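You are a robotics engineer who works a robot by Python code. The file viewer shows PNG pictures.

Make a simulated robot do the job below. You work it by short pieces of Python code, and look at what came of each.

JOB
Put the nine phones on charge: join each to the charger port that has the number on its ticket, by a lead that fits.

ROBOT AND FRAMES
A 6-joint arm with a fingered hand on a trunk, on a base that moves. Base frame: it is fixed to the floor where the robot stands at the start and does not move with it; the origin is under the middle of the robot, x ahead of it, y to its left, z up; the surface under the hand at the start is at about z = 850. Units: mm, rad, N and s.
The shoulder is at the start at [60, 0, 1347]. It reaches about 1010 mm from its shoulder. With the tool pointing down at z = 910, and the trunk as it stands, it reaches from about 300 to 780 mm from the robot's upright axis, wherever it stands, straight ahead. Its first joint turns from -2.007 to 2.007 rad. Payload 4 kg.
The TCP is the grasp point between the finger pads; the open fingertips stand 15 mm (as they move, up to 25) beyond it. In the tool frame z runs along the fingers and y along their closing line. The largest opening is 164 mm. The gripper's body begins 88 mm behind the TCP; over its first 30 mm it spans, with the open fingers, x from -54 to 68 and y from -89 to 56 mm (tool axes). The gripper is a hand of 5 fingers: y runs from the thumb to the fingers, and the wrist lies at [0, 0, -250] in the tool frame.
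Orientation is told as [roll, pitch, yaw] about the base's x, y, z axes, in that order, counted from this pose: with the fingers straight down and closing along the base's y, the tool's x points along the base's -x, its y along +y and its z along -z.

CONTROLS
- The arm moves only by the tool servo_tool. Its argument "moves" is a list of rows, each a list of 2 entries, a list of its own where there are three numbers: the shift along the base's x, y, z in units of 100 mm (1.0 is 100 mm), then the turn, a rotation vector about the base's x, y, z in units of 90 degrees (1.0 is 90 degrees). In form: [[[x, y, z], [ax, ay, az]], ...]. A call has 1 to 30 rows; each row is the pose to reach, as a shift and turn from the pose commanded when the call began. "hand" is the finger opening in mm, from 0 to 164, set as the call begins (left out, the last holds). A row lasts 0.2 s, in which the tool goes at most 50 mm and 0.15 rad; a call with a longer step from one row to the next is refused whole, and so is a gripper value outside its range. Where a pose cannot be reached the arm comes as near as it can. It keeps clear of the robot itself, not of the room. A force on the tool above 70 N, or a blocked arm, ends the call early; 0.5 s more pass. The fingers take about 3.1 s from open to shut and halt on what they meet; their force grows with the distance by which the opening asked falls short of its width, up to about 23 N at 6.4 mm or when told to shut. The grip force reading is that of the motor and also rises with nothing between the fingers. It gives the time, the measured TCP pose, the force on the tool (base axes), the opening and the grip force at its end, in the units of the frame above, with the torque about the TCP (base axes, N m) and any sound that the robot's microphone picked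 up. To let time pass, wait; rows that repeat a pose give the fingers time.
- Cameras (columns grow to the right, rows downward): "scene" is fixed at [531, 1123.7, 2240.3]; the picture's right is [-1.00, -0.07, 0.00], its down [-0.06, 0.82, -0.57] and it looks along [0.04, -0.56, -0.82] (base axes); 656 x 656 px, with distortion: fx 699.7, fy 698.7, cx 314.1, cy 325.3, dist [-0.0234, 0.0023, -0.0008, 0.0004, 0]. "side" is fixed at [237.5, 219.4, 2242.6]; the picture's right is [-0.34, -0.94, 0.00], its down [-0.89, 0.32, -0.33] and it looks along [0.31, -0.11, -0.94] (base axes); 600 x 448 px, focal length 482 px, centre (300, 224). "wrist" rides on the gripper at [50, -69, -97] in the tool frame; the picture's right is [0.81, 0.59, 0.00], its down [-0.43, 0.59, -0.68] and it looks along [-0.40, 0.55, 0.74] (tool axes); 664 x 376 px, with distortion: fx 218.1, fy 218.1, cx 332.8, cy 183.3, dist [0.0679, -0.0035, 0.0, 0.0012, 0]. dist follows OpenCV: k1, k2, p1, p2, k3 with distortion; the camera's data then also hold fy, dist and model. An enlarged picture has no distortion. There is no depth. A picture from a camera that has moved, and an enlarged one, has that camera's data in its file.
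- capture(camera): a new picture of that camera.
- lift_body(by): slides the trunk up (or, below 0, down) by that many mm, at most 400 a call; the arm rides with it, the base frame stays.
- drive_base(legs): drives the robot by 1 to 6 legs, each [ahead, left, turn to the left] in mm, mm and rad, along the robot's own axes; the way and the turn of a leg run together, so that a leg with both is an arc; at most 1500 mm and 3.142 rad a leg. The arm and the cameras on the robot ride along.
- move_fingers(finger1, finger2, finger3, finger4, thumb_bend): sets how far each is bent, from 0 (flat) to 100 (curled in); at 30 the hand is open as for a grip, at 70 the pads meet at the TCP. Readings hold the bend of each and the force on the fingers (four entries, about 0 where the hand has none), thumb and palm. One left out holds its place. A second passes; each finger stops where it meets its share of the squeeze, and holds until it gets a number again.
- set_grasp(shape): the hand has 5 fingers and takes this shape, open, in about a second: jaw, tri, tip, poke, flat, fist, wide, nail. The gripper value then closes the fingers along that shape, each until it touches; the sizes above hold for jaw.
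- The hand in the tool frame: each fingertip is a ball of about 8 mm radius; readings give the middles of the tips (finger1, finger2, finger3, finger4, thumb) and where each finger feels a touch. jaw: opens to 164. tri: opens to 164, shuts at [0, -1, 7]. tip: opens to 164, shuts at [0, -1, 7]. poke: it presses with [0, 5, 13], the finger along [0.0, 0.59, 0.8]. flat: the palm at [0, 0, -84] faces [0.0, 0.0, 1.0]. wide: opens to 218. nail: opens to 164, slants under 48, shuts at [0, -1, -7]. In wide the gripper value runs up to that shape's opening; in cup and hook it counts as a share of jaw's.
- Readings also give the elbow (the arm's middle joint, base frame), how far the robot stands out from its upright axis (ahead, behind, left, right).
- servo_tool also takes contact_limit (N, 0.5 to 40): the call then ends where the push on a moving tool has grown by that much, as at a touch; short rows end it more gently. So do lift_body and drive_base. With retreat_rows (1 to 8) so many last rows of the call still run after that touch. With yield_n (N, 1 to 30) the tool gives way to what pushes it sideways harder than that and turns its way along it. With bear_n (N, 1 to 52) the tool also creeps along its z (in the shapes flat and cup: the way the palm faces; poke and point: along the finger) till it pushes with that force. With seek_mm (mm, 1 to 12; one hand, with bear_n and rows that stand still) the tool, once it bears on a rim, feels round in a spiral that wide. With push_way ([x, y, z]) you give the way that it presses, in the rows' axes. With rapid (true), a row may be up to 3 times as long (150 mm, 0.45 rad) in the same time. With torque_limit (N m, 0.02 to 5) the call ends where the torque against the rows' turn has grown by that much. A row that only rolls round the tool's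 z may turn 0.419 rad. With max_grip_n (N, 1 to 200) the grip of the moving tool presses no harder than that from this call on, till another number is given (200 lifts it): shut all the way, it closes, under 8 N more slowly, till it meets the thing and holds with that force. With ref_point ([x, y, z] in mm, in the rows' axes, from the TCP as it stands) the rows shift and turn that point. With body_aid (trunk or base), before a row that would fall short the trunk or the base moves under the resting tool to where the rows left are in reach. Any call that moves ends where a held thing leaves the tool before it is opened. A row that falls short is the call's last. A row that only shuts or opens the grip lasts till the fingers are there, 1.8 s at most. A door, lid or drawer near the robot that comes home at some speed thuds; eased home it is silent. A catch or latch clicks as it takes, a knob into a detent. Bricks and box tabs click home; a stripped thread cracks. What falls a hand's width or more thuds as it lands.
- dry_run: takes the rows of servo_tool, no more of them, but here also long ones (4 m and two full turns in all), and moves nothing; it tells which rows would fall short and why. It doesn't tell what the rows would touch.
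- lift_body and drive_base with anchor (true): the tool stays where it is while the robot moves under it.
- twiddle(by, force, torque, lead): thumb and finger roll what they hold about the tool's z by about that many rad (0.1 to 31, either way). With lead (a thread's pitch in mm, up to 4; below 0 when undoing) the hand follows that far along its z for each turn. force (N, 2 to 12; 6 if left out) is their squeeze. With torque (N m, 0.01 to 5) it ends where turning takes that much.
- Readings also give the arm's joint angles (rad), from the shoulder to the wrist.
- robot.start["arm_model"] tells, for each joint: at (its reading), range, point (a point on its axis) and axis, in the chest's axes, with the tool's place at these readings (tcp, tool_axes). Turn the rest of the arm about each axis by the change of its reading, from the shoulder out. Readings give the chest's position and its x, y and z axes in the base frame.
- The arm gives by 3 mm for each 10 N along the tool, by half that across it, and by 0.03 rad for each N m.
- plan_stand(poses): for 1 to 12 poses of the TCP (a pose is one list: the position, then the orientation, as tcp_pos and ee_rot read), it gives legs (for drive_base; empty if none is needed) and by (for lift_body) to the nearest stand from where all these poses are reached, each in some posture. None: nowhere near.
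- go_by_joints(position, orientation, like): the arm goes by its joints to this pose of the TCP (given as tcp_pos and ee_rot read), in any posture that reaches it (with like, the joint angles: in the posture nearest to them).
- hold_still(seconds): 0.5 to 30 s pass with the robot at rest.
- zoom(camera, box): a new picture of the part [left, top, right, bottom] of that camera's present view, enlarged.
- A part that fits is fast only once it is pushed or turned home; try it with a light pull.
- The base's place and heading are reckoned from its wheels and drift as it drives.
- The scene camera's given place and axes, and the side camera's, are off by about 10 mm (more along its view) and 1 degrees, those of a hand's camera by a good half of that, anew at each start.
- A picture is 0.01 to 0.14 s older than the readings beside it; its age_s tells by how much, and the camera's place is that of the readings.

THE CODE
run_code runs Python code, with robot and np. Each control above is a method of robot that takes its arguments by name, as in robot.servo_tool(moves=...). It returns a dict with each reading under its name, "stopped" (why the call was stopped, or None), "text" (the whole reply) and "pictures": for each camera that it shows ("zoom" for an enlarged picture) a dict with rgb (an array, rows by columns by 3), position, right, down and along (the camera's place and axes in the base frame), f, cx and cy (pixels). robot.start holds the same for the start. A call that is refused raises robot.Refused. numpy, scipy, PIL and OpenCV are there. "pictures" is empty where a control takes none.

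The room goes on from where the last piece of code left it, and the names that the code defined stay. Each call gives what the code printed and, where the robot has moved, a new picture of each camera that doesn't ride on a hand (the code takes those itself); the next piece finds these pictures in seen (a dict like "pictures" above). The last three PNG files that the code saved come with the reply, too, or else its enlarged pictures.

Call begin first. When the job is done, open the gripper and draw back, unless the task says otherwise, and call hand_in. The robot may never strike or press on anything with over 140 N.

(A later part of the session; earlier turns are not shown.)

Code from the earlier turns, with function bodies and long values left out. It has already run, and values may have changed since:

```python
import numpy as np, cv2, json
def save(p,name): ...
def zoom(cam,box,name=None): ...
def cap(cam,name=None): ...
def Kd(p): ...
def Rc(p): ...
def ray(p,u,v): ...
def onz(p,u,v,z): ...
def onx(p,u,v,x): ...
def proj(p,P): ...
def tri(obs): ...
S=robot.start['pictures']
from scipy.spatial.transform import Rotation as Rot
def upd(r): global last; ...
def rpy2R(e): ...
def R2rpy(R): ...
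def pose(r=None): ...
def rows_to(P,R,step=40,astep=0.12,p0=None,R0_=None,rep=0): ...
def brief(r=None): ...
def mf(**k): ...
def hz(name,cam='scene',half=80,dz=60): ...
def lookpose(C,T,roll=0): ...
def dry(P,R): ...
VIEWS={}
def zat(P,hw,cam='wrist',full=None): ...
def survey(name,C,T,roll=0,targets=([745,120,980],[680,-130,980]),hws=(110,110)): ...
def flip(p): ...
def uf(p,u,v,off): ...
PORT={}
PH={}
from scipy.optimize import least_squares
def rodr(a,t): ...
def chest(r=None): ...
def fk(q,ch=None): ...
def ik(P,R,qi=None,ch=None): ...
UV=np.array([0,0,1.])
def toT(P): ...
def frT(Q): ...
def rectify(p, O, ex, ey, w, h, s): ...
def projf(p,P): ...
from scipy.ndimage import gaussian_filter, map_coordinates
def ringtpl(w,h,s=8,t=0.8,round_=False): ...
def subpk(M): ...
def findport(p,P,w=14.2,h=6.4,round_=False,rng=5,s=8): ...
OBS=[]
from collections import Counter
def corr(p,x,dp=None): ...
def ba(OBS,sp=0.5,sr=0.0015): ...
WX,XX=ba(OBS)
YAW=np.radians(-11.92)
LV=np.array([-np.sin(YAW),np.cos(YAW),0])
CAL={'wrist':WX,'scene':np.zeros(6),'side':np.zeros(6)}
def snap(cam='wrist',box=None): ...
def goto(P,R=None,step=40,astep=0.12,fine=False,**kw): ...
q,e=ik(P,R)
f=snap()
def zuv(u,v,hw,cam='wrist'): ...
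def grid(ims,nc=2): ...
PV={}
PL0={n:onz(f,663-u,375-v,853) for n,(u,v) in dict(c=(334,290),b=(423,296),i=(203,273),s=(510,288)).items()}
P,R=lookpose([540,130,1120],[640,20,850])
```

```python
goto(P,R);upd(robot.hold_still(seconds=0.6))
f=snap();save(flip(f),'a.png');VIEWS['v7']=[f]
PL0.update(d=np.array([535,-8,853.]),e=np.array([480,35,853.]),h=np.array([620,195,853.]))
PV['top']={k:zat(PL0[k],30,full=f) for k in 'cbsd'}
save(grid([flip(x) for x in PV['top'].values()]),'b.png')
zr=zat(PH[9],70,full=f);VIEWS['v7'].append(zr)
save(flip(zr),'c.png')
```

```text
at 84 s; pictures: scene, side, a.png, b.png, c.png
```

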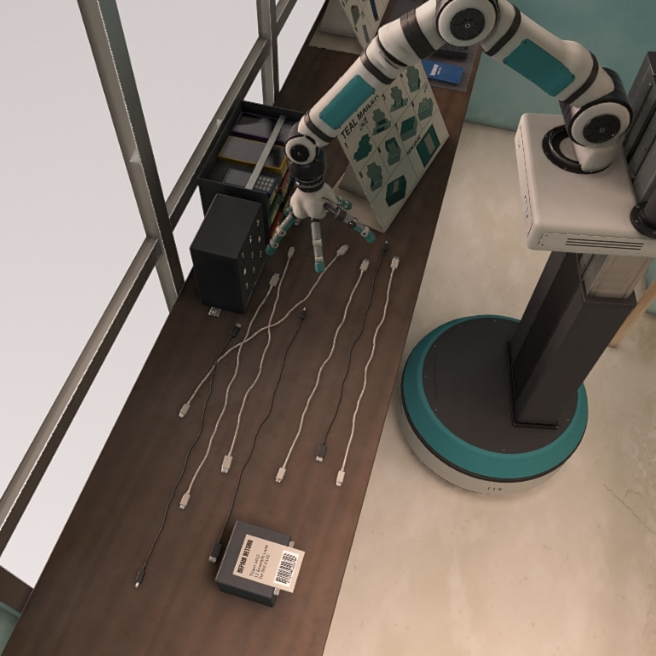

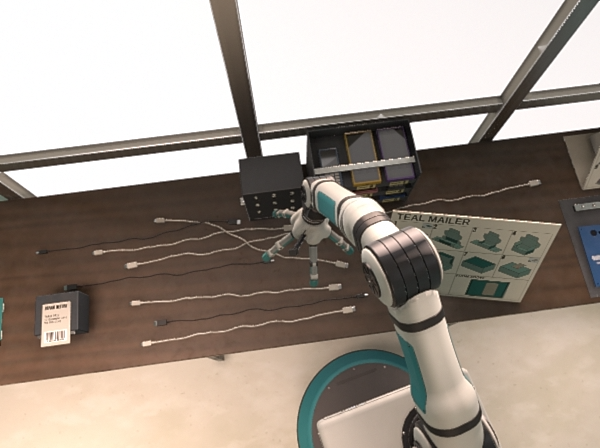

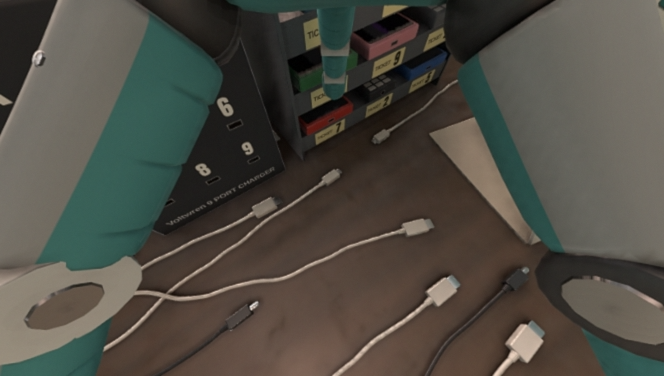

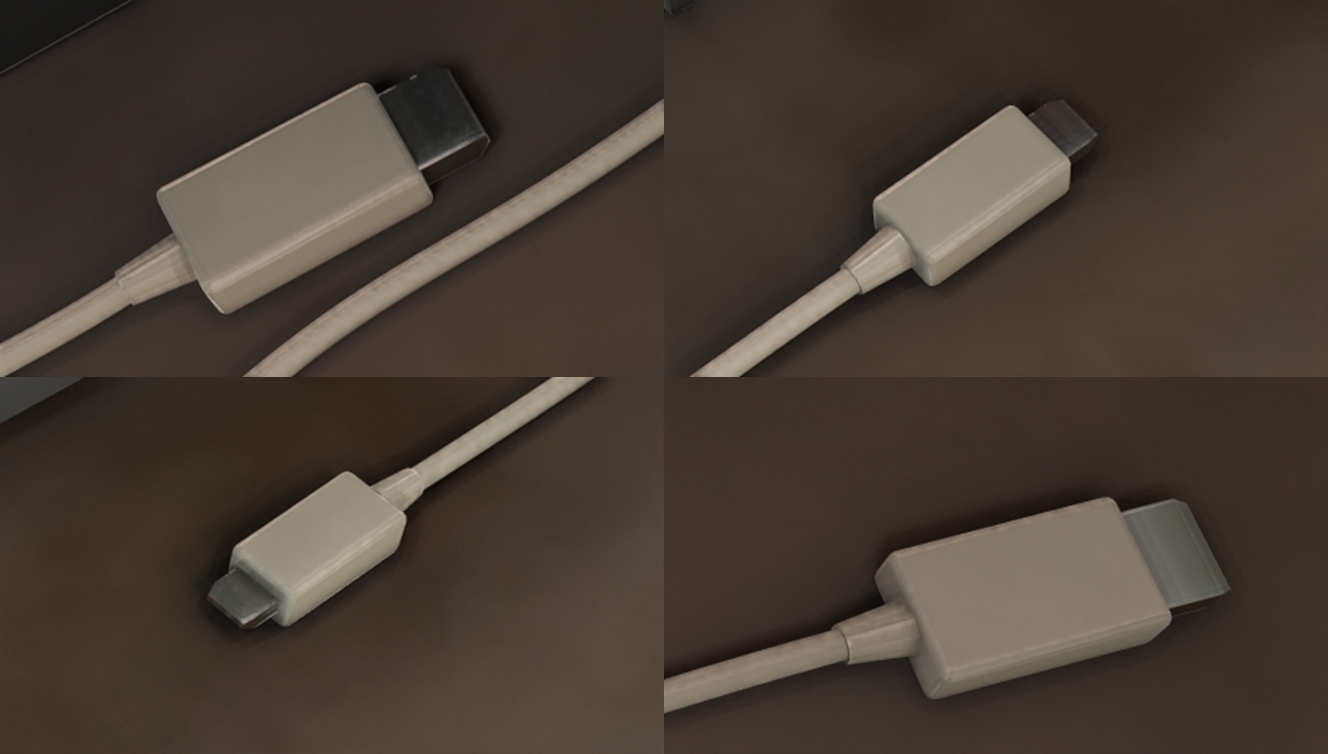

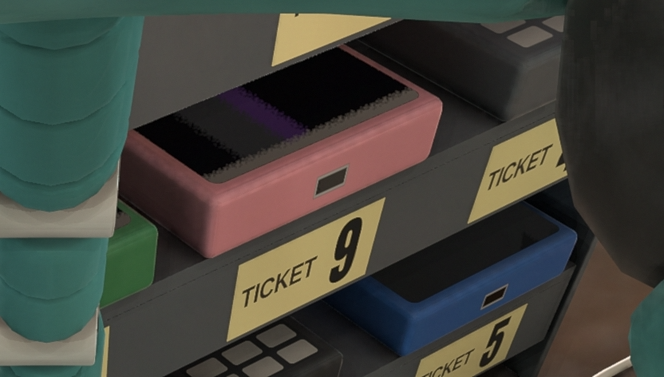

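```python
import itertools
DIM={'A':dict(L=26,W=17,H=8.5,l=9,w=12,h=4.5),'C':dict(L=22,W=12,H=7,l=6.5,w=8.3,h=2.6),'B':dict(L=22,W=10,H=10,l=9,w=5.5,h=5.5)}
def box_edges(c,half,r,cam,n_per_mm=0.8,skip=None):
    # cam: camera position in plug frame. returns points, directions, weights
    c=np.array(c,float);hi=np.array(half,float)-r;P=[];D=[];Wt=[]
    for ax in range(3):
        a,b=[i for i in range(3) if i!=ax]
        for sa,sb in itertools.product((-1,1),(-1,1)):
            m=c.copy();m[a]+=sa*hi[a];m[b]+=sb*hi[b]
            v=cam-m;fa=v[a]*sa>0;fb=v[b]*sb>0
            if not(fa or fb): continue
            d=np.eye(3)[ax];bis=np.zeros(3);bis[a]=sa;bis[b]=sb;bis/=np.sqrt(2)
            if fa and fb: off=bis;wt=0.35
            else:
                off=np.cross(d,v);off/=np.linalg.norm(off);off*=np.sign(off@bis);wt=1.
            n=max(2,int(2*hi[ax]*n_per_mm))
            for t in ((np.arange(n)+0.5)/n*2-1)*hi[ax]:
                P.append(m+d*t+off*r);D.append(d);Wt.append(wt)
    return np.array(P),np.array(D),np.array(Wt)
def hidden(P,cam,c,half):
    d=cam-P;lo=np.array(c)-half;hi=np.array(c)+half
    with np.errstate(divide='ignore',invalid='ignore'):
        t1=(lo-P)/d;t2=(hi-P)/d
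    tn=np.minimum(t1,t2).max(1);tf=np.maximum(t1,t2).min(1)
    return (tf>np.maximum(tn,0)+1e-5)
def plug_edges(dm,cam):
    hb=np.array([dm['L'],dm['W'],dm['H']])/2
    P,D,W=box_edges([0,0,0],hb,0.9,cam)
    cs=[dm['L']/2+(dm['l']-1.2)/2,0,0];hs=np.array([dm['l']-1.2,dm['w'],dm['h']])/2
    k=~hidden(P,cam,cs,hs)&~hidden(P,cam,[-dm['L']/2-4,0,0],np.array([4,2.6,2.6]));P,D,W=P[k],D[k],W[k]
    if dm['w']==dm['h']:
        P2=[];v=cam-np.array(cs);o=np.cross([1,0,0],v);o/=np.linalg.norm(o)
        for s in(-1,1):
            for t in np.linspace(-1,1,6): P2.append(np.array(cs)+[t*hs[0],0,0]+s*o*dm['w']/2)
        P2=np.array(P2);D2=np.tile([1.,0,0],(len(P2),1));W2=np.ones(len(P2))
    else:
        P2,D2,W2=box_edges(cs,hs,0.2,cam);k=D2[:,0]==1;P2,D2,W2=P2[k],D2[k],np.maximum(W2[k],0.6)
    k=~hidden(P2,cam,[0,0,0],hb)
    return np.vstack([P,P2[k]]),np.vstack([D,D2[k]]),np.r_[W,W2[k]]
def gradim(p,sig):
    I=np.log(p['rgb'].astype(np.float32)+25)
    I=cv2.GaussianBlur(I,(0,0),sig)
    return cv2.Sobel(I,cv2.CV_32F,1,0,ksize=3)/8*sig*2.5,cv2.Sobel(I,cv2.CV_32F,0,1,ksize=3)/8*sig*2.5
def occl(Pw,p,balls):
    o=np.array(p['position']);k=np.zeros(len(Pw),bool)
    for c,r in balls:
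        d=Pw-o;Ln=np.linalg.norm(d,axis=1);u=d/Ln[:,None];t=u@(c-o)
        dist=np.linalg.norm(c-o-u*t[:,None],axis=1);k|=(dist<r)&(t<Ln+r*0.3)
    return k
def fitplug(pics,dm,P0,Rp0,sd,balls=(),levels=(1.6,0.8,0.35,0.18),N=500,seed=0,prior=0.004):
    # sd: 6 spreads (x,y,z in plug frame mm; roll,pitch,yaw rad); 0 = fixed
    rng=np.random.default_rng(seed);sd=np.array(sd,float);mu=np.zeros(6);cur=sd.copy()
    def posef(x): return P0+Rp0@x[:3],Rp0@Rot.from_rotvec(x[3:]).as_matrix()
    for li,lv in enumerate(levels):
        Pm,Rm=posef(mu);dat=[]
        for p in pics:
            sc=p['f']/np.linalg.norm(Pm-p['position']);E,D,W=plug_edges(dm,Rm.T@(p['position']-Pm))
            if len(balls) and li>0:
                k=~occl(E@Rm.T+Pm,p,balls);E,D,W=E[k],D[k],W[k]
            dat.append((p,E,D,W,gradim(p,max(0.8,lv*sc))))
        for it in range(5 if li==0 else 4):
            n=N*6 if (li==0 and it==0) else N
            X=mu+rng.standard_normal((n,6))*cur;X[0]=mu
            Rs=Rp0@Rot.from_rotvec(X[:,3:]).as_matrix();Ps=P0+X[:,:3]@Rp0.T;Sx=np.zeros(n);tw=0
            for p,E,D,W,(gx,gy) in dat:
                Pw=np.einsum('nij,kj->nki',Rs,E)+Ps[:,None];Dw=np.einsum('nij,kj->nki',Rs,D)
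                a=projf(p,Pw.reshape(-1,3));b=projf(p,(Pw+Dw).reshape(-1,3))-a;b/=np.linalg.norm(b,axis=1,keepdims=True)+1e-9
                a=a.reshape(n,-1,2).astype(np.float32);b=b.reshape(n,-1,2)
                Gx=cv2.remap(gx,a[...,0],a[...,1],cv2.INTER_LINEAR);Gy=cv2.remap(gy,a[...,0],a[...,1],cv2.INTER_LINEAR)
                gn=np.linalg.norm(-Gx*b[...,1:2]+Gy*b[...,0:1],axis=2);gt=np.linalg.norm(Gx*b[...,0:1]+Gy*b[...,1:2],axis=2)
                g=np.maximum(gn-gt,0);Sx+=(g/(g+0.35))@W;tw+=W.sum()
            Sx=Sx/tw-prior*((X/np.maximum(sd,1e-9))**2).sum(1)
            o=np.argsort(-Sx)[:(6 if n>N else 20)];mu=X[o[:8]].mean(0) if n==N else X[o[0]];best=Sx[o[0]]
            fl=np.array([1,1,1,0.12,0.08,0.08])*lv*0.35
            cur=np.where(sd>0,np.maximum(np.minimum(X[o].std(0)*1.2,cur),fl),0)
    Pm,Rm=posef(mu);return Pm,Rm,float(best),mu
def overlay(p,dm,Pm,Rm,extra=()):
    im=p['rgb'].copy();E,D,W=plug_edges(dm,Rm.T@(p['position']-Pm))
    for (u,v) in projf(p,E@Rm.T+Pm): cv2.circle(im,(int(round(u)),int(round(v))),1,(255,0,0),-1)
    tip=projf(p,Pm+Rm[:,0]*(dm['L']/2+dm['l']))[0];cv2.drawMarker(im,(int(round(tip[0])),int(round(tip[1]))),(0,255,0),cv2.MARKER_CROSS,7,1)
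    for X in extra:
        u,v=projf(p,X)[0];cv2.drawMarker(im,(int(round(u)),int(round(v))),(255,255,0),cv2.MARKER_TILTED_CROSS,7,1)
    return im
def Rz(a): return Rot.from_euler('z',a).as_matrix()
ims=[]
for k,i,t,yaw in [('c',0,'A',-103),('b',1,'C',-97),('s',3,'C',80)]:
    pics=[PV['side'][i],PV['top'][k]]
    Pm,Rm,sc,mu=fitplug(pics,DIM[t],PL0[k],Rz(np.radians(yaw)),[4,4,3,0,0,0.15]);print(k,Pm,np.degrees(Rot.from_matrix(Rm).as_euler('xyz')),sc)
    ims+=[overlay(p,DIM[t],Pm,Rm)[::-1,::-1] for p in pics]
save(grid(ims),'a.png')
```

```text
c [692.81 101.57 852.73] [   0.      0.   -104.81] 0.30268977461327107
b [658.95   8.27 854.29] [  0.     0.   -97.92] 0.5111628026922244
s [ 651.51 -102.33  854.15] [ 0.    0.   82.07] 0.4316368961615122
at 84 s; pictures: a.png
```

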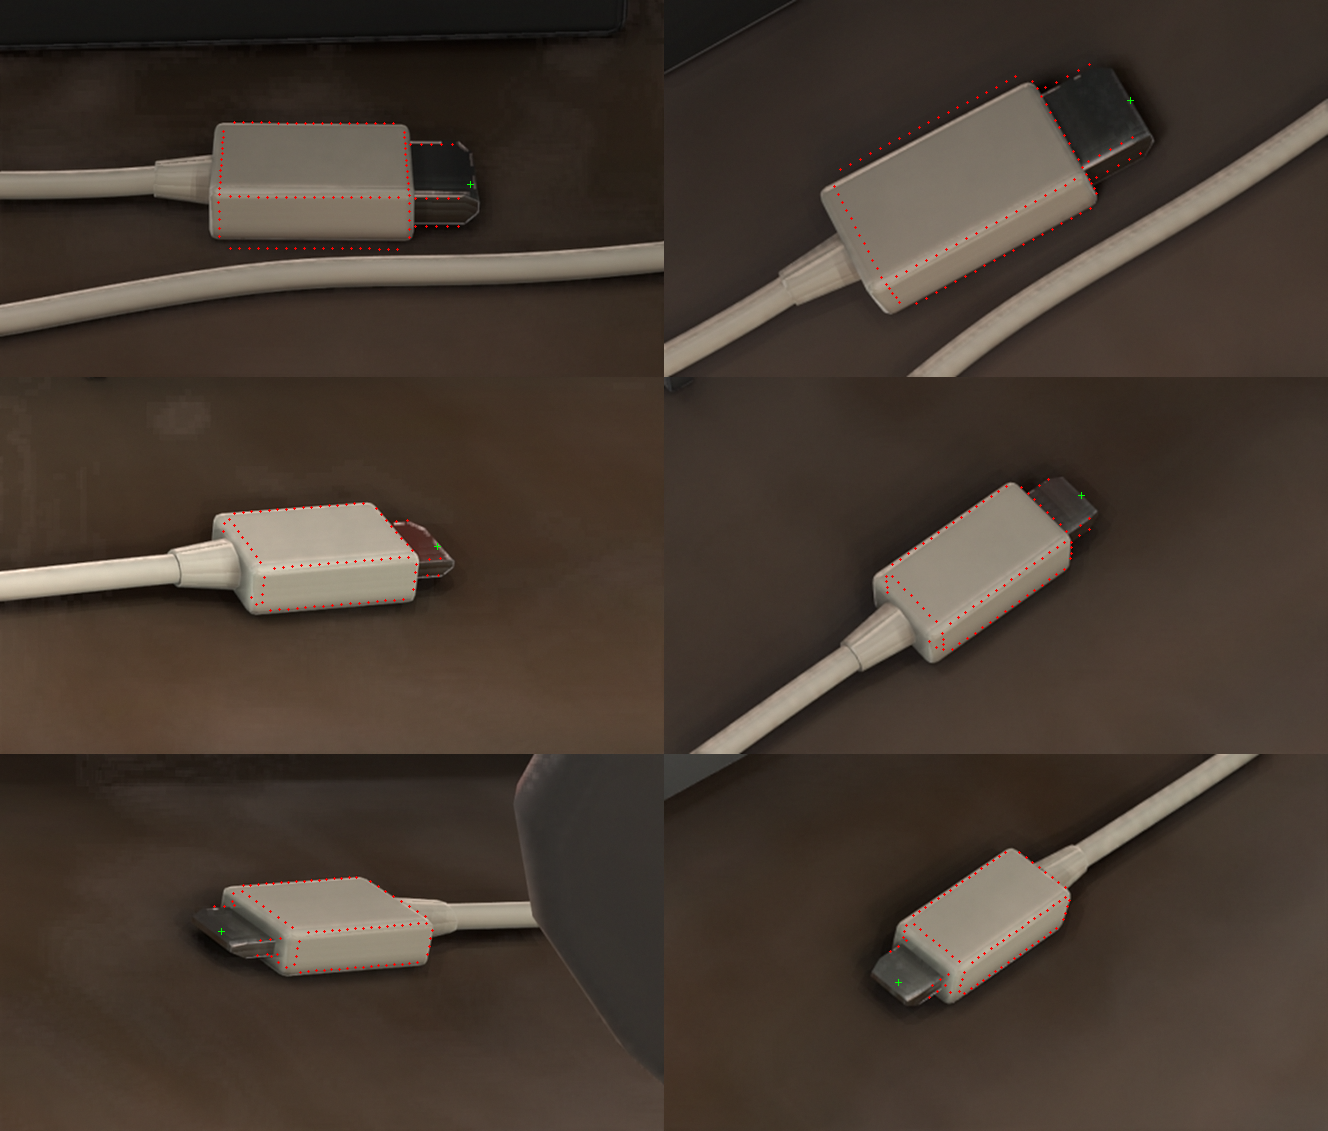

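```python
PP={}
for k,i,t,yaw,P0,cands in [('c',0,'A',-104.5,[692.8,101.8,854.5],[(L,W,H) for L in(27,28,29) for W in (15,16,17) for H in (7.5,8,9)]),('b',1,'C',-98,[659,9.2,854.3],[(L,W,H) for L in(23,24,25) for W in (11,12,13) for H in (6,6.5,7,8)])]:
    pics=[PV['side'][i],PV['top'][k]];res=[]
    for L_,W_,H_ in cands:
        dm=dict(DIM[t],L=L_,W=W_,H=H_)
        Pm,Rm,sc,mu=fitplug(pics,dm,np.array(P0),Rz(np.radians(yaw)),[1,1,1,0,0,0.03],levels=(0.5,0.25,0.18),N=150)
        res.append((round(sc,3),L_,W_,H_,Pm.round(1).tolist()))
    print(k,sorted(res)[::-1][:5])
for k in (8,1,3,9,7,5,6,4,2):
    out=[]
    for v,L in VIEWS.items():
        for p0 in L[1:]:
            p=p0 if 'raw' in p0 else corr(p0,WX)
            if k in (2,4,6): c=[(w,w) for w in np.arange(6,9,0.2)]
            else: c=[(w,h) for w in np.arange(8,11.6,0.3) for h in np.arange(3,5.5,0.3)]
            o=findport(p,PH[k],*c[len(c)//2],k in(2,4,6),rng=2)
            if o is None or o[1]<0.3: continue
            sc=[findport(p,PH[k],w,h,k in(2,4,6),rng=2) for w,h in c];sc=[s[1] if s else 0 for s in sc]
            out.append((v,np.round(c[int(np.argmax(sc))],1).tolist()))
    print(k,out)
```

```text
c [(0.512, 28, 16, 7.5, [691.7, 102.9, 854.4]), (0.512, 27, 16, 7.5, [691.6, 102.6, 854.4]), (0.504, 28, 16, 8, [691.5, 102.8, 854.6]), (0.499, 27, 16, 8, [691.5, 102.6, 854.5]), (0.492, 29, 16, 7.5, [691.7, 102.6, 854.2])]
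b [(0.615, 24, 13, 6.5, [659.2, 9.1, 854.1]), (0.605, 24, 13, 7, [659.3, 9.2, 854.1]), (0.599, 24, 12, 8, [659.3, 9.3, 854.0]), (0.582, 24, 13, 6, [659.0, 9.2, 854.5]), (0.578, 23, 12, 8, [659.2, 9.1, 854.0])]
8 [('v1', [10.4, 4.5])]
1 [('v5', [10.4, 4.2])]
3 [('v1', [10.1, 4.2]), ('v1', [10.1, 4.5]), ('v2', [10.4, 4.5]), ('v2', [10.1, 4.5]), ('v4', [10.1, 4.5]), ('v6', [10.1, 4.2])]
9 [('v7', [10.4, 4.5])]
7 [('v1', [10.1, 4.5]), ('v1', [10.1, 4.2])]
5 [('v1', [10.1, 4.2]), ('v3', [10.7, 4.2]), ('v7', [10.4, 4.5])]
6 [('v1', [7.2, 7.2]), ('v2', [7.2, 7.2]), ('v2', [7.2, 7.2]), ('v3', [7.2, 7.2]), ('v3', [7.2, 7.2]), ('v4', [7.2, 7.2]), ('v5', [7.2, 7.2]), ('v6', [7.2, 7.2])]
4 [('v2', [7.2, 7.2]), ('v3', [7.2, 7.2]), ('v5', [7.2, 7.2])]
2 [('v1', [7.0, 7.0]), ('v2', [7.2, 7.2]), ('v3', [7.2, 7.2]), ('v3', [7.4, 7.4]), ('v5', [7.2, 7.2])]
at 84 s; pictures: none, as the robot has not moved
```

```python
DIM={'A':dict(L=28,W=16,H=8,l=9.5,w=12,h=4.5),'C':dict(L=24,W=12.5,H=7,l=7,w=8.3,h=2.6),'B':dict(L=24,W=10,H=9,l=9,w=5.5,h=5.5)}
ZT=850.6
f=VIEWS['v7'][0]
PL={}
def locate(name,t,P0,yaw,f,hw=30,sd=4):
    P0=np.array(P0,float);P0[2]=ZT+DIM[t]['H']/2
    z=zat(P0,hw,cam=f['cam'],full=f)
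    Pm,Rm,sc,mu=fitplug([z],DIM[t],P0,Rz(np.radians(yaw)),[sd,sd,0,0,0,0.2])
    PL[name]=(t,Pm,Rm);print(name,t,Pm,round(np.degrees(np.arctan2(Rm[1,0],Rm[0,0])),1),round(sc,2))
    return overlay(z,DIM[t],Pm,Rm)
ims=[]
for n,t,(u,v),yaw in [('c','A',(264,208),-104),('b','C',(332,177),-98),('s','C',(381,136),82),('d','A',(416,228),-125),('e','A',(441,291),-103),('f','B',(515,279),-103),('g','A',(524,342),-103),('h','B',(238,317),-103)]:
    ims.append(cv2.resize(locate(n,t,onz(f,663-u,375-v,854),yaw,f,hw=36)[::-1,::-1],None,fx=0.6,fy=0.6,interpolation=cv2.INTER_AREA))
save(grid(ims,3),'a.png')
goto([560,300,1120],pose()[1])
P,R=lookpose([560,520,1110],[720,600,850]);print(P,R2rpy(R));print(dry(P,R))
```

```text
c A [691.53 102.93 854.6 ] -105.1 0.59
b C [659.21   9.34 854.1 ] -97.7 0.66
s C [ 651.62 -101.33  854.1 ] 82.3 0.6
d A [530.69  -5.71 854.6 ] -122.7 0.56
e A [472.95  37.98 854.6 ] -104.9 0.58
f B [423.63 -25.81 855.1 ] -101.0 0.35
g A [397.67  24.29 854.6 ] -100.1 0.53
h B [612.39 196.74 855.1 ] -101.0 0.43
[ 623.64  552.42 1002.22] [-0.11  0.08 -0.48]
would fall short: row 8, 9, 10 (row 8: joint 5 at its end (1 is at the shoulder); short by 27.0 mm and 0.122 rad; no clear posture reaches the last pose from here; it does with the base 200.0 mm ahead and 0.0 to the left; with body_aid the robot looks for a place from which the rows are in reach)
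fingertips at the last pose, as now bent (base frame): [[512.0, 570.0, 1024.0], [608.0, 665.0, 1004.0], [730.0, 602.0, 993.0], [708.0, 465.0, 1005.0], [572.0, 445.0, 1026.0]]
at 86 s; pictures: scene, side, a.png
```

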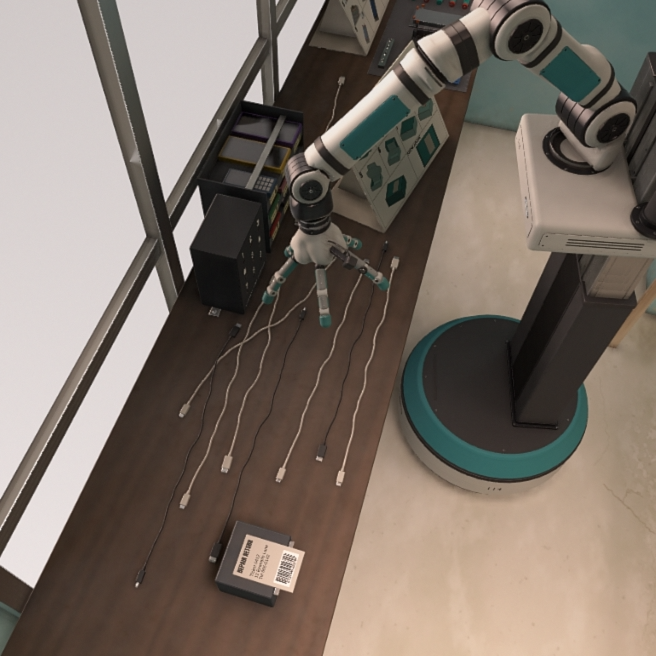

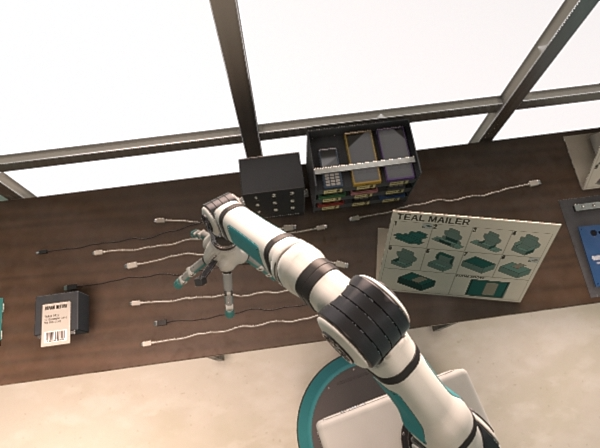

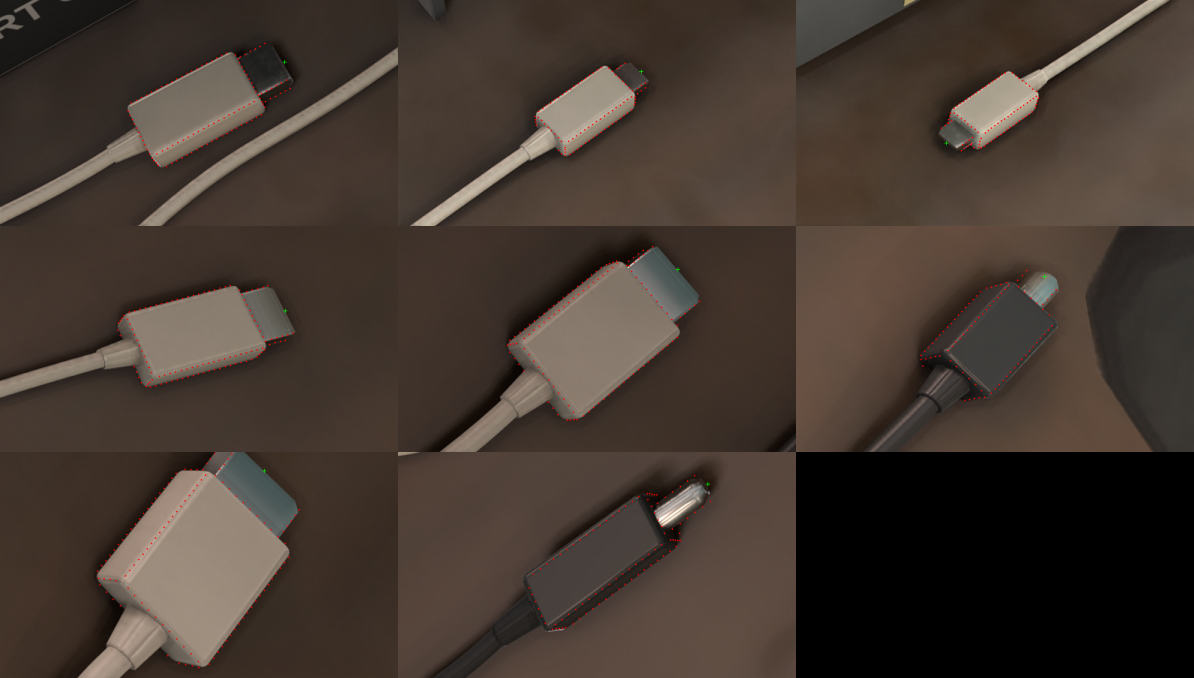

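```python
P,R=lookpose([480,440,1110],[690,600,850]);print(P,R2rpy(R));t=dry(P,R);print(t)
if 'every row' in t:
    goto(P,R);upd(robot.hold_still(seconds=0.6))
    f=snap();VIEWS['v8']=[f];save(flip(f),'a.png')
```

```text
[ 551.68  495.29 1017.69] [ 0.04 -0.03 -0.29]
every row is in reach
fingertips at the last pose, as now bent (base frame): [[436.0, 489.0, 1021.0], [513.0, 602.0, 1026.0], [646.0, 563.0, 1031.0], [649.0, 424.0, 1027.0], [518.0, 378.0, 1023.0]]
at 89 s; pictures: scene, side, a.png
```

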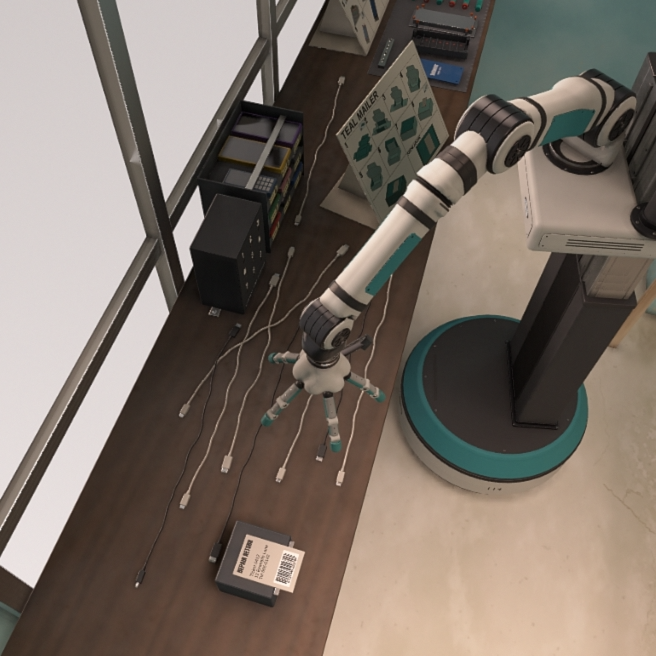

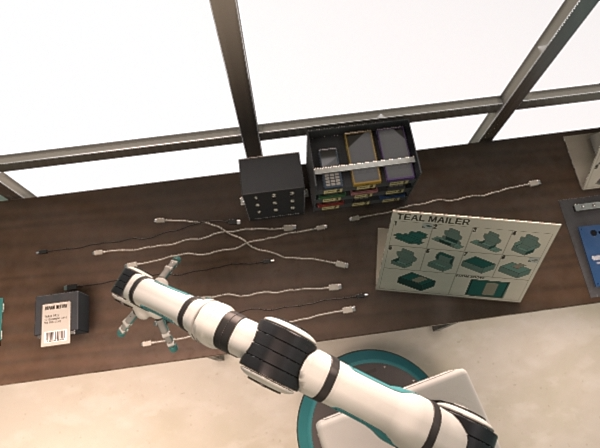

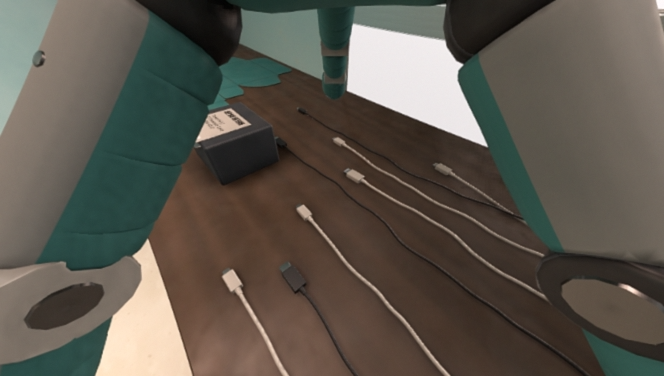

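```python
ims=[]
for n,t,(u,v),yaw,hw in [('g2','C',(232,279),78,30),('f2','A',(293,277),78,30),('e2','C',(305,212),78,25),('b2','A',(354,176),78,22),('c2','C',(339,143),78,20),('d2','C',(442,168),60,22),('i2','B',(301,110),78,18)]:
    ims.append(cv2.resize(locate(n,t,onz(f,663-u,375-v,854),yaw,f,hw=hw)[::-1,::-1],None,fx=0.6,fy=0.6,interpolation=cv2.INTER_AREA))
save(grid(ims,3),'a.png')
px={'scene':{'d':(343,249),'e':(364,265),'g':(395,262),'b':(290,252),'c':(274,280),'g2':(340,477),'e2':(280,474),'i2':(140,575),'b2':(227,462),'c2':(185,499),'d2':(184,410),'s':(299,218),'f':(386,245)},
'side':{'d':(341,264),'e':(334,287),'g':(347,309),'b':(321,227),'c':(289,228),'i2':(42,252),'c2':(98,252),'d2':(160,220),'s':(354,218),'h':(271,260),'f':(364,295)}}
def pnp(cam,obs,w=1.):
    def res(x): return np.r_[np.ravel([(projf(corr(p,x),X)[0]-uv)/p['f']*1400/w for p,X,uv in obs]),x[:3]/15,x[3:]/0.02]
    s=least_squares(res,CAL[cam],loss='soft_l1',x_scale='jac');print(cam,s.x[:3],s.x[3:]*1000,'rms mm',w*np.sqrt(np.mean(s.fun[:-6]**2)),len(obs));return s.x,s.fun[:-6].reshape(-1,2)*w
for cam in px:
    CAL[cam],rs=pnp(cam,[(S[cam],PL[k][1],np.array(uv)) for k,uv in px[cam].items()],1.5)
FO={'scene':[],'side':[]}
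for cam in px:
    ff=snap(cam)
    for k in px[cam]:
        t,Pm,Rm=PL[k];z=zat(Pm,45,cam,ff)
        P2,R2,sc,mu=fitplug([z],DIM[t],Pm,Rm,[2,2,0,0,0,0.02],levels=(1.2,0.6,0.35))
        FO[cam].append((z['raw'],Pm,projf(z,P2)[0],k));print(cam,k,P2-Pm,round(sc,2))
ff=snap('side');z=zat(PORT[5],45,'side',ff);z2=zat(PH[9],60,'side',ff);save(grid([z,z2]),'b.png')
for k in PORT:
    o=findport(z,PORT[k],rng=9);print(k,o and (o[1],toT(o[2])-toT(PORT[k])))
```

```text
g2 C [499.63 592.47 854.1 ] 79.9 0.72
f2 A [541.97 538.39 854.6 ] 78.0 0.47
e2 C [622.08 595.48 854.1 ] 74.6 0.68
b2 A [735.7  579.93 854.6 ] 82.4 0.6
c2 C [808.52 666.24 854.1 ] 77.4 0.63
d2 C [844.94 466.49 854.1 ] 72.5 0.64
i2 B [865.82 822.25 855.1 ] 78.6 0.37
scene [23.93  0.46 15.11] [27.07  7.25  9.31] rms mm 1.1069181482089177 13
side [-23.14   3.78  -8.86] [ 3.32 -9.72  2.11] rms mm 3.2033315919603234 11
scene d [0.36 4.79 0.  ] 0.55
scene e [-0.77  0.42  0.  ] 0.02
scene g [0.34 3.89 0.  ] 0.04
scene b [-0.39  4.36  0.  ] 0.64
scene c [-0.71  3.8   0.  ] 0.58
scene g2 [-1.58  0.65  0.  ] 0.67
scene e2 [-1.55  0.86  0.  ] 0.63
scene i2 [-1.32  2.24  0.  ] 0.5
scene b2 [-0.96  1.24  0.  ] 0.61
scene c2 [-1.31  1.25  0.  ] 0.63
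scene d2 [-0.15  1.28  0.  ] 0.59
scene s [0.21 5.4  0.  ] 0.59
scene f [-0.84  0.12  0.  ] 0.03
side d [-1.21  1.57  0.  ] 0.6
side e [-1.2   2.06  0.  ] 0.57
side g [-1.08  2.18  0.  ] 0.61
side b [-1.33  1.14  0.  ] 0.61
side c [-1.47  1.54  0.  ] 0.61
side i2 [-2.41 -2.69  0.  ] 0.39
side c2 [-1.6  -1.33  0.  ] 0.58
side d2 [-0.65 -0.23  0.  ] 0.59
side s [-1.19  0.89  0.  ] 0.61
side h [-1.53  1.62  0.  ] 0.44
side f [-1.73  1.74  0.  ] 0.39
1 (0.5787294507026672, array([ 0.  ,  3.77, -8.37]))
2 (0.6413459777832031, array([ 0.  ,  3.76, -8.12]))
3 (0.6256778240203857, array([ 0.  ,  3.68, -7.76]))
4 (0.5889015793800354, array([ 0.  ,  2.93, -8.21]))
5 (0.5951722264289856, array([ 0.  ,  2.89, -8.  ]))
6 (0.5757623910903931, array([ 0.  ,  2.86, -7.57]))
7 (0.5517096519470215, array([ 0.  ,  2.02, -8.1 ]))
8 (0.5507068037986755, array([ 0.  ,  2.04, -7.64]))
9 (0.5479118824005127, array([ 0.  ,  1.98, -7.43]))
at 89 s; pictures: a.png, b.png
```

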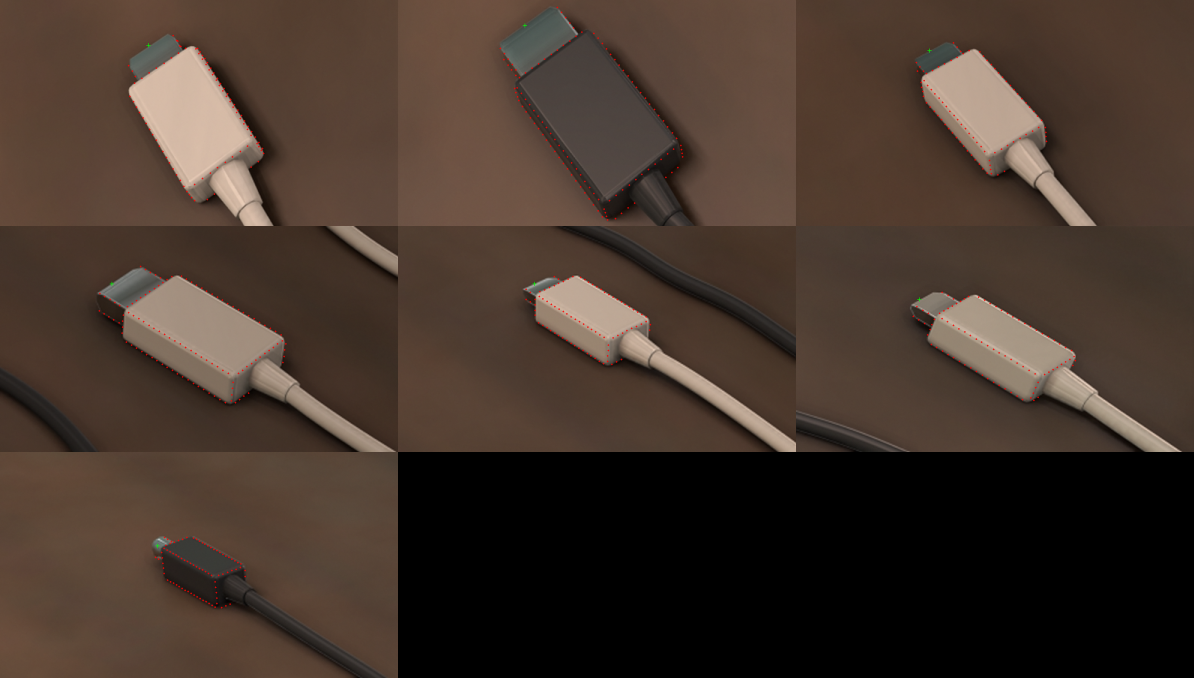

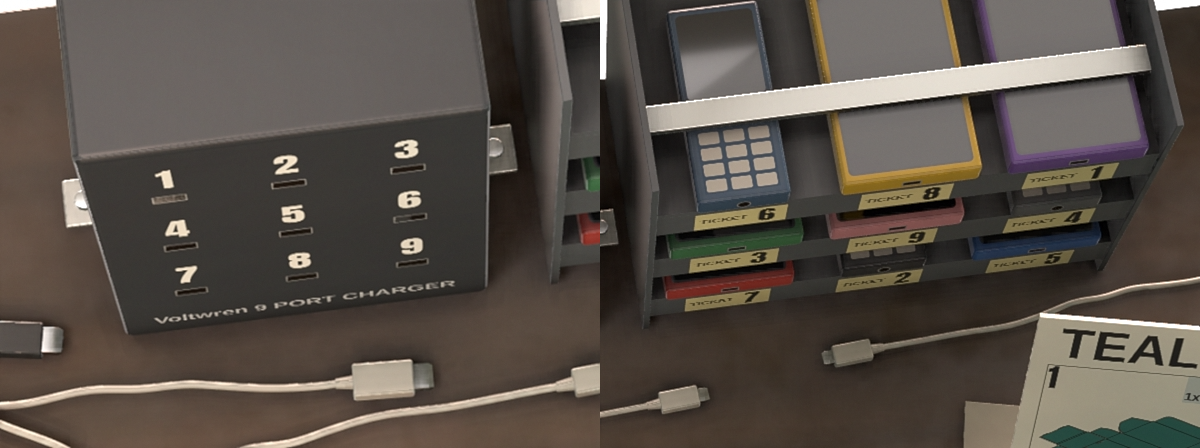

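```python
FO['scene']=[o for o in FO['scene'] if o[3] not in 'egf' or len(o[3])>1]
for k in PORT:
    o=findport(z,PORT[k],rng=9);FO['side'].append((z['raw'],PORT[k],o[0],k))
for cam in FO:
    CAL[cam],rs=pnp(cam,[o[:3] for o in FO[cam]],0.3);print(rs.round(1).tolist())
ff=snap('side');z2=zat(PH[9],60,'side',ff)
for k in PH:
    o=findport(z2,PH[k],*((7.2,7.2,True) if k in(2,4,6) else (10.2,4.4,False)),rng=4)
    print(k,o and (round(o[1],2),toT(o[2])-toT(PH[k])))
    if o and o[1]>0.4: FO['side'].append((z2['raw'],PH[k],o[0],k))
CAL['side'],rs=pnp('side',[o[:3] for o in FO['side']],0.3);print(rs.round(1).tolist())
ff=snap('scene');zs1=zat(PORT[5],55,'scene',ff);zs2=zat(PH[9],55,'scene',ff)
ims=[]
for z_,D in((zs1,PORT),(zs2,PH)):
    im=z_['rgb'].copy()
    for k in D: u,v=projf(z_,D[k])[0];cv2.circle(im,(int(round(u)),int(round(v))),1,(255,0,0),-1)
    ims.append(im)
save(grid(ims),'a.png')
for k in PORT:
    o=findport(zs1,PORT[k],rng=9);print(k,o and (round(o[1],2),toT(o[2])-toT(PORT[k])))
zs3=snap('scene',[300,30,470,240]);zd3=snap('side',[365,190,570,320]);save(zs3,'b.png');save(zd3,'c.png')
```

```text
scene [13.29 13.27 14.84] [17.93  0.93  9.44] rms mm 0.26499962192324883 10
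[[0.1, -0.1], [-0.3, 0.0], [-0.3, -0.2], [0.2, 0.2], [-0.0, 0.1], [-0.1, -0.8], [0.3, -0.0], [-0.2, -0.0], [0.5, 0.3], [-0.0, 0.1]]
side [ -2.8  -19.95  -6.78] [18.42  3.4   1.52] rms mm 0.4786265815461416 20
[[-0.3, 0.5], [-0.2, 0.6], [-0.3, 0.9], [-0.3, -0.1], [-0.1, -0.3], [0.6, 0.4], [0.1, 0.7], [-0.3, 1.1], [-0.0, -0.1], [-0.3, 0.1], [-0.7, 0.4], [0.0, 0.1], [0.4, 0.0], [0.7, 0.0], [-0.0, -0.4], [0.3, -0.5], [0.6, -0.5], [-0.1, -0.9], [0.2, -0.9], [0.4, -0.9]]
6 (0.67, array([0.  , 1.45, 1.18]))
8 (0.43, array([0.  , 1.93, 1.64]))
1 (0.59, array([0.  , 2.37, 1.9 ]))
3 (0.55, array([ 0.  ,  1.12, -0.27]))
9 (0.27, array([ 0.  ,  1.43, -0.09]))
4 (0.57, array([0.  , 1.53, 0.42]))
7 (0.55, array([ 0.  ,  0.79, -2.03]))
2 (0.55, array([-0.  ,  1.  , -1.92]))
5 (0.49, array([ 0.  ,  1.12, -1.55]))
side [ -4.63 -11.37 -10.35] [12.24  1.8   0.57] rms mm 0.5814971331705842 28
[[-0.8, 0.4], [-0.6, 0.3], [-0.7, 0.3], [-0.9, 0.3], [-0.5, 0.2], [1.0, 1.4], [0.5, 1.5], [-0.0, 2.0], [-0.9, 0.3], [-0.5, 0.2], [-1.2, -0.1], [0.0, -0.1], [0.2, -0.1], [0.4, -0.1], [-0.1, -0.3], [0.0, -0.3], [0.2, -0.3], [-0.3, -0.5], [-0.1, -0.5], [-0.0, -0.5], [0.8, 0.0], [0.7, 0.2], [0.6, 0.2], [0.4, -0.2], [0.1, 0.0], [0.1, -0.4], [0.1, -0.4], [-0.0, -0.4]]
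1 (0.52, array([ 0.  , -3.47, -6.34]))
2 (0.52, array([ 0.  , -3.29, -6.08]))
3 (0.59, array([ 0.  , -3.26, -5.85]))
4 (0.56, array([ 0.  , -3.57, -6.06]))
5 (0.57, array([ 0.  , -3.59, -5.86]))
6 (0.55, array([ 0.  , -3.34, -5.5 ]))
7 (0.55, array([ 0.  , -3.88, -5.68]))
8 (0.55, array([ 0.  , -3.66, -5.37]))
9 (0.51, array([ 0.  , -3.49, -5.02]))
at 89 s; pictures: a.png, b.png, c.png
```

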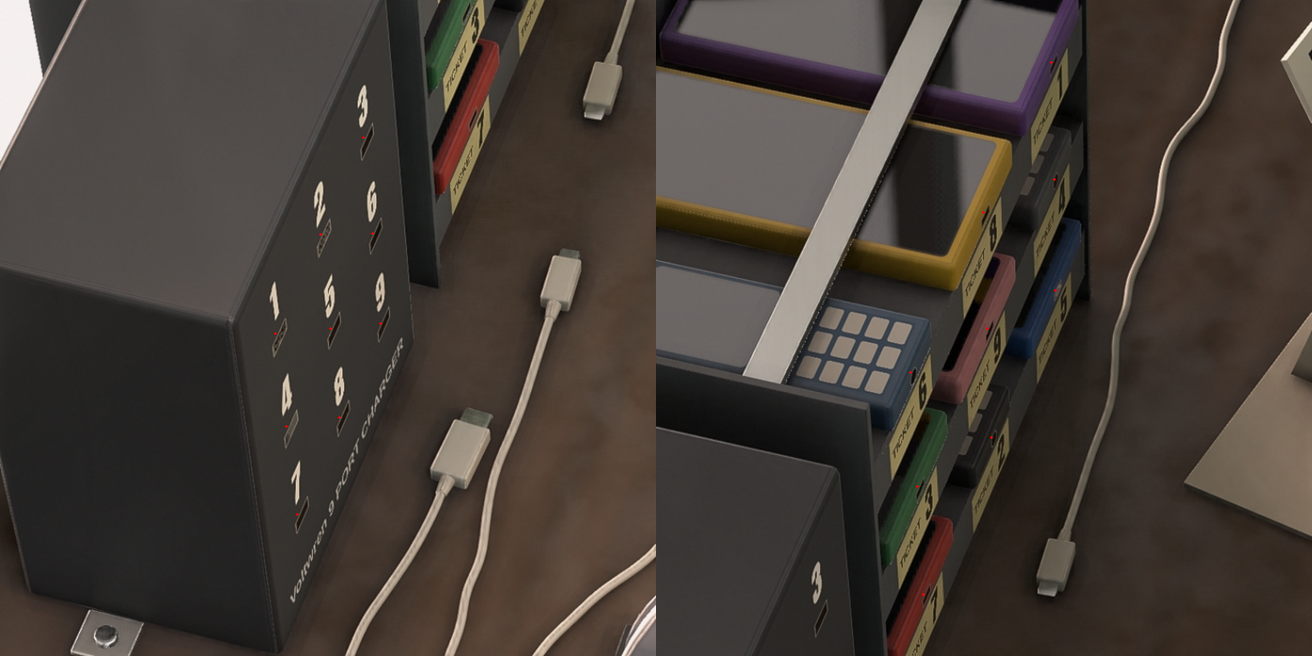

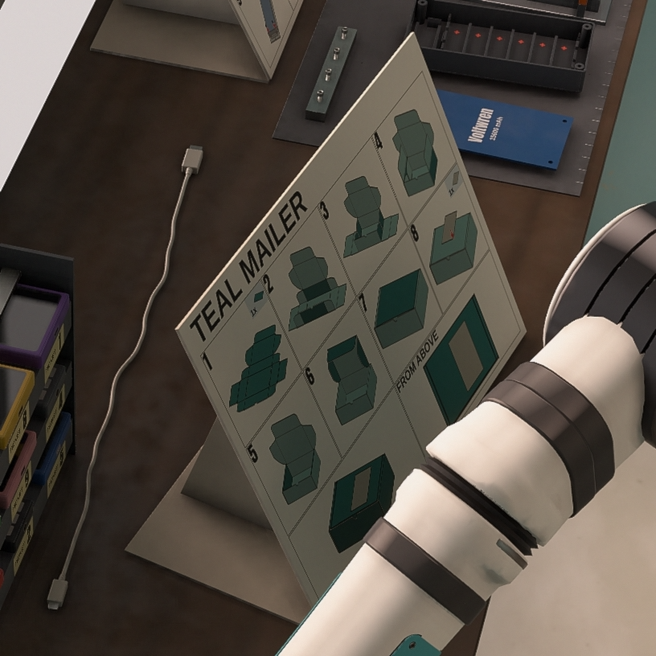

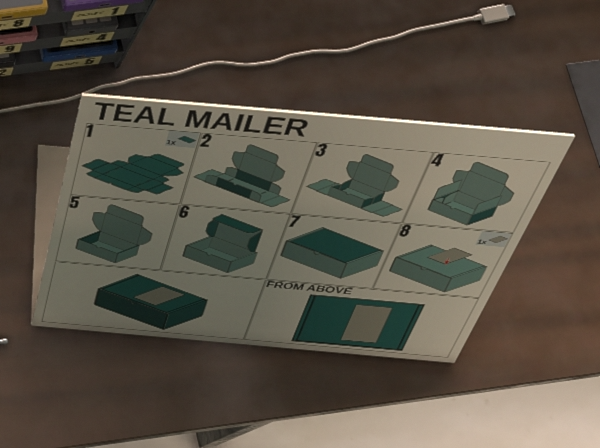

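```python
for k in PORT:
    o=findport(zs1,PORT[k],rng=9);FO['scene'].append((zs1['raw'],PORT[k],o[0],('c',k)))
for k in PH:
    o=findport(zs2,PH[k]-3*LV-4*UV,*((7.2,7.2,True) if k in(2,4,6) else (10.2,4.4,False)),rng=5)
    print(k,o and (round(o[1],2),toT(o[2])-toT(PH[k])))
    if o and o[1]>0.45: FO['scene'].append((zs2['raw'],PH[k],o[0],('p',k)))
JO=[]  # cam, view, raw, key, uv, sigma(mm)
for v,p,k,uv in OBS: JO.append(('wrist',v,p,k,uv,0.12))
for k in PL:
    v='v8' if k.endswith('2') else 'v7';fv=VIEWS[v][0]
    JO.append(('wrist',v,fv['raw'],('L',k),projf(fv,PL[k][1])[0],0.25))
for k,i,t,yaw in [('c',0,'A',-105),('b',1,'C',-97.7),('s',3,'C',82.3)]:
    p=PV['side'][i];Pm,Rm,sc,mu=fitplug([p],DIM[t],PL[k][1],PL[k][2],[1.5,1.5,0,0,0,0.01],levels=(0.8,0.35,0.18))
    JO.append(('wrist','v6',p['raw'],('L',k),projf(p,Pm)[0],0.25))
for cam in FO:
    for p,X,uv,k in FO[cam]:
        if isinstance(k,str): key=('L',k)
        elif isinstance(k,tuple): key=k
        else: key=('c',k) if np.allclose(X,PORT[k]) else ('p',k)
        JO.append((cam,None,p,key,uv,0.25))
def jba(JO):
    vs=sorted({o[1] for o in JO if o[1]});ks=sorted({o[3] for o in JO},key=str)
    X0=np.array([PORT[k] if t=='c' else PH[k] if t=='p' else PL[k][1] for t,k in ks]);cams=['wrist','scene','side']
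    groups={}
    for o in JO: groups.setdefault(id(o[2]),[]).append(o)
    G=[(g[0][0],g[0][1],g[0][2],[ks.index(o[3]) for o in g],np.array([o[4] for o in g]),np.array([o[5] for o in g])) for g in groups.values()]
    Li=[i for i,k in enumerate(ks) if k[0]=='L'];hh=np.array([DIM[PL[ks[i][1]][0]]['H']/2 for i in Li])
    nv=len(vs)
    def res(x):
        dv=x[19:19+6*nv].reshape(-1,6);X=X0+x[19+6*nv:].reshape(-1,3);r=[]
        for cam,v,p,ii,uv,sg in G:
            c=cams.index(cam);q=corr(p,x[6*c:6*c+6],dv[vs.index(v)] if v else None)
            dist=np.linalg.norm(X[ii]-q['position'],axis=1)
            r.append(((projf(q,X[ii])-uv)/p['f']*(dist/sg)[:,None]).ravel())
        return np.r_[np.concatenate(r),(dv/[.5,.5,.5,.0015,.0015,.0015]).ravel(),x[:3]/5,x[3:6]/0.01,x[6:9]/12,x[9:12]/0.02,x[12:15]/12,x[15:18]/0.02,(X[Li,2]-hh-850-x[18])/0.25,(X-X0).ravel()/50]
    x0=np.r_[CAL['wrist'],CAL['scene'],CAL['side'],0.6,np.zeros(6*nv+3*len(ks))]
    s=least_squares(res,x0,loss='soft_l1',x_scale='jac');sd=np.sqrt(np.diag(np.linalg.inv(s.jac.T@s.jac)))
    for c in range(3): print(cams[c],s.x[6*c:6*c+6]*[1,1,1,1e3,1e3,1e3],sd[6*c:6*c+6]*[1,1,1,1e3,1e3,1e3])
    print('ZT',850+s.x[18],sd[18],'rms',np.sqrt(np.mean(s.fun[:2*len(JO)]**2)));print(s.x[19:19+6*nv].reshape(-1,6)*[1,1,1,1e3,1e3,1e3])
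    X=X0+s.x[19+6*nv:].reshape(-1,3)
    return {cams[c]:s.x[6*c:6*c+6] for c in range(3)},850+s.x[18],{k:X[i] for i,k in enumerate(ks)}
CAL2,ZT2,XX=jba(JO)
for k in range(1,10): print(k,toT(XX[('c',k)]),toT(XX[('p',k)]))
```

```text
6 (0.48, array([-0.  , -3.04, -5.2 ]))
8 (0.31, array([ 0.  , -2.72, -4.26]))
1 (0.4, array([-0.  , -2.68, -3.65]))
3 (0.35, array([ 0.  , -3.24, -4.67]))
9 (0.23, array([-0.  , -2.55, -4.15]))
4 (0.5, array([-0.  , -2.54, -2.85]))
7 (0.45, array([-0.  , -3.25, -4.21]))
2 (0.59, array([-0.  , -3.22, -3.77]))
5 (0.23, array([ 0.  , -3.12, -2.92]))
wrist [ 1.41 -2.01  2.8   0.72 -3.48  1.41] [0.56 0.72 0.62 1.16 1.47 1.32]
scene [11.12  5.28  4.5  22.66  0.09 10.1 ] [2.46 2.1  3.56 1.29 1.55 1.62]
side [ -0.93  -5.27 -13.43   7.63   4.47   1.07] [1.61 2.41 3.06 1.69 1.2  1.57]
ZT 849.7711635942412 0.7567091273353057 rms 0.22813815141022417
[[-0.52  0.32  0.61  0.2  -0.33  1.84]
 [-0.03  0.23  0.22 -0.12  0.5  -0.68]
 [-0.19 -0.27 -0.41  0.01 -0.67 -0.78]
 [-0.23  0.21 -0.2  -0.37 -0.41  0.07]
 [ 0.53 -0.09  0.03  0.06 -0.21 -0.33]
 [ 0.33 -0.03 -0.31 -0.31 -0.77  0.22]
 [ 0.11 -0.32 -0.15  0.5   0.37  0.35]
 [ 0.04 -0.05  0.36 -0.39  0.81 -0.36]]
1 [ 693.44  323.6  1014.64] [ 693.68  -80.21 1031.77]
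2 [ 693.48  273.57 1014.59] [693.68  13.85 901.82]
3 [ 693.51  223.57 1014.54] [693.6  107.68 966.87]
4 [693.43 323.66 958.59] [693.67 -80.12 966.74]
5 [693.47 273.63 958.56] [693.69 -79.99 901.78]
6 [693.5  223.64 958.51] [ 693.58  107.61 1031.93]
7 [693.4  323.71 902.56] [693.56 107.78 901.91]
8 [693.55 273.71 902.53] [ 693.7    13.74 1031.86]
9 [693.57 223.7  902.5 ] [693.72  13.81 966.83]
at 89 s; pictures: none, as the robot has not moved
```

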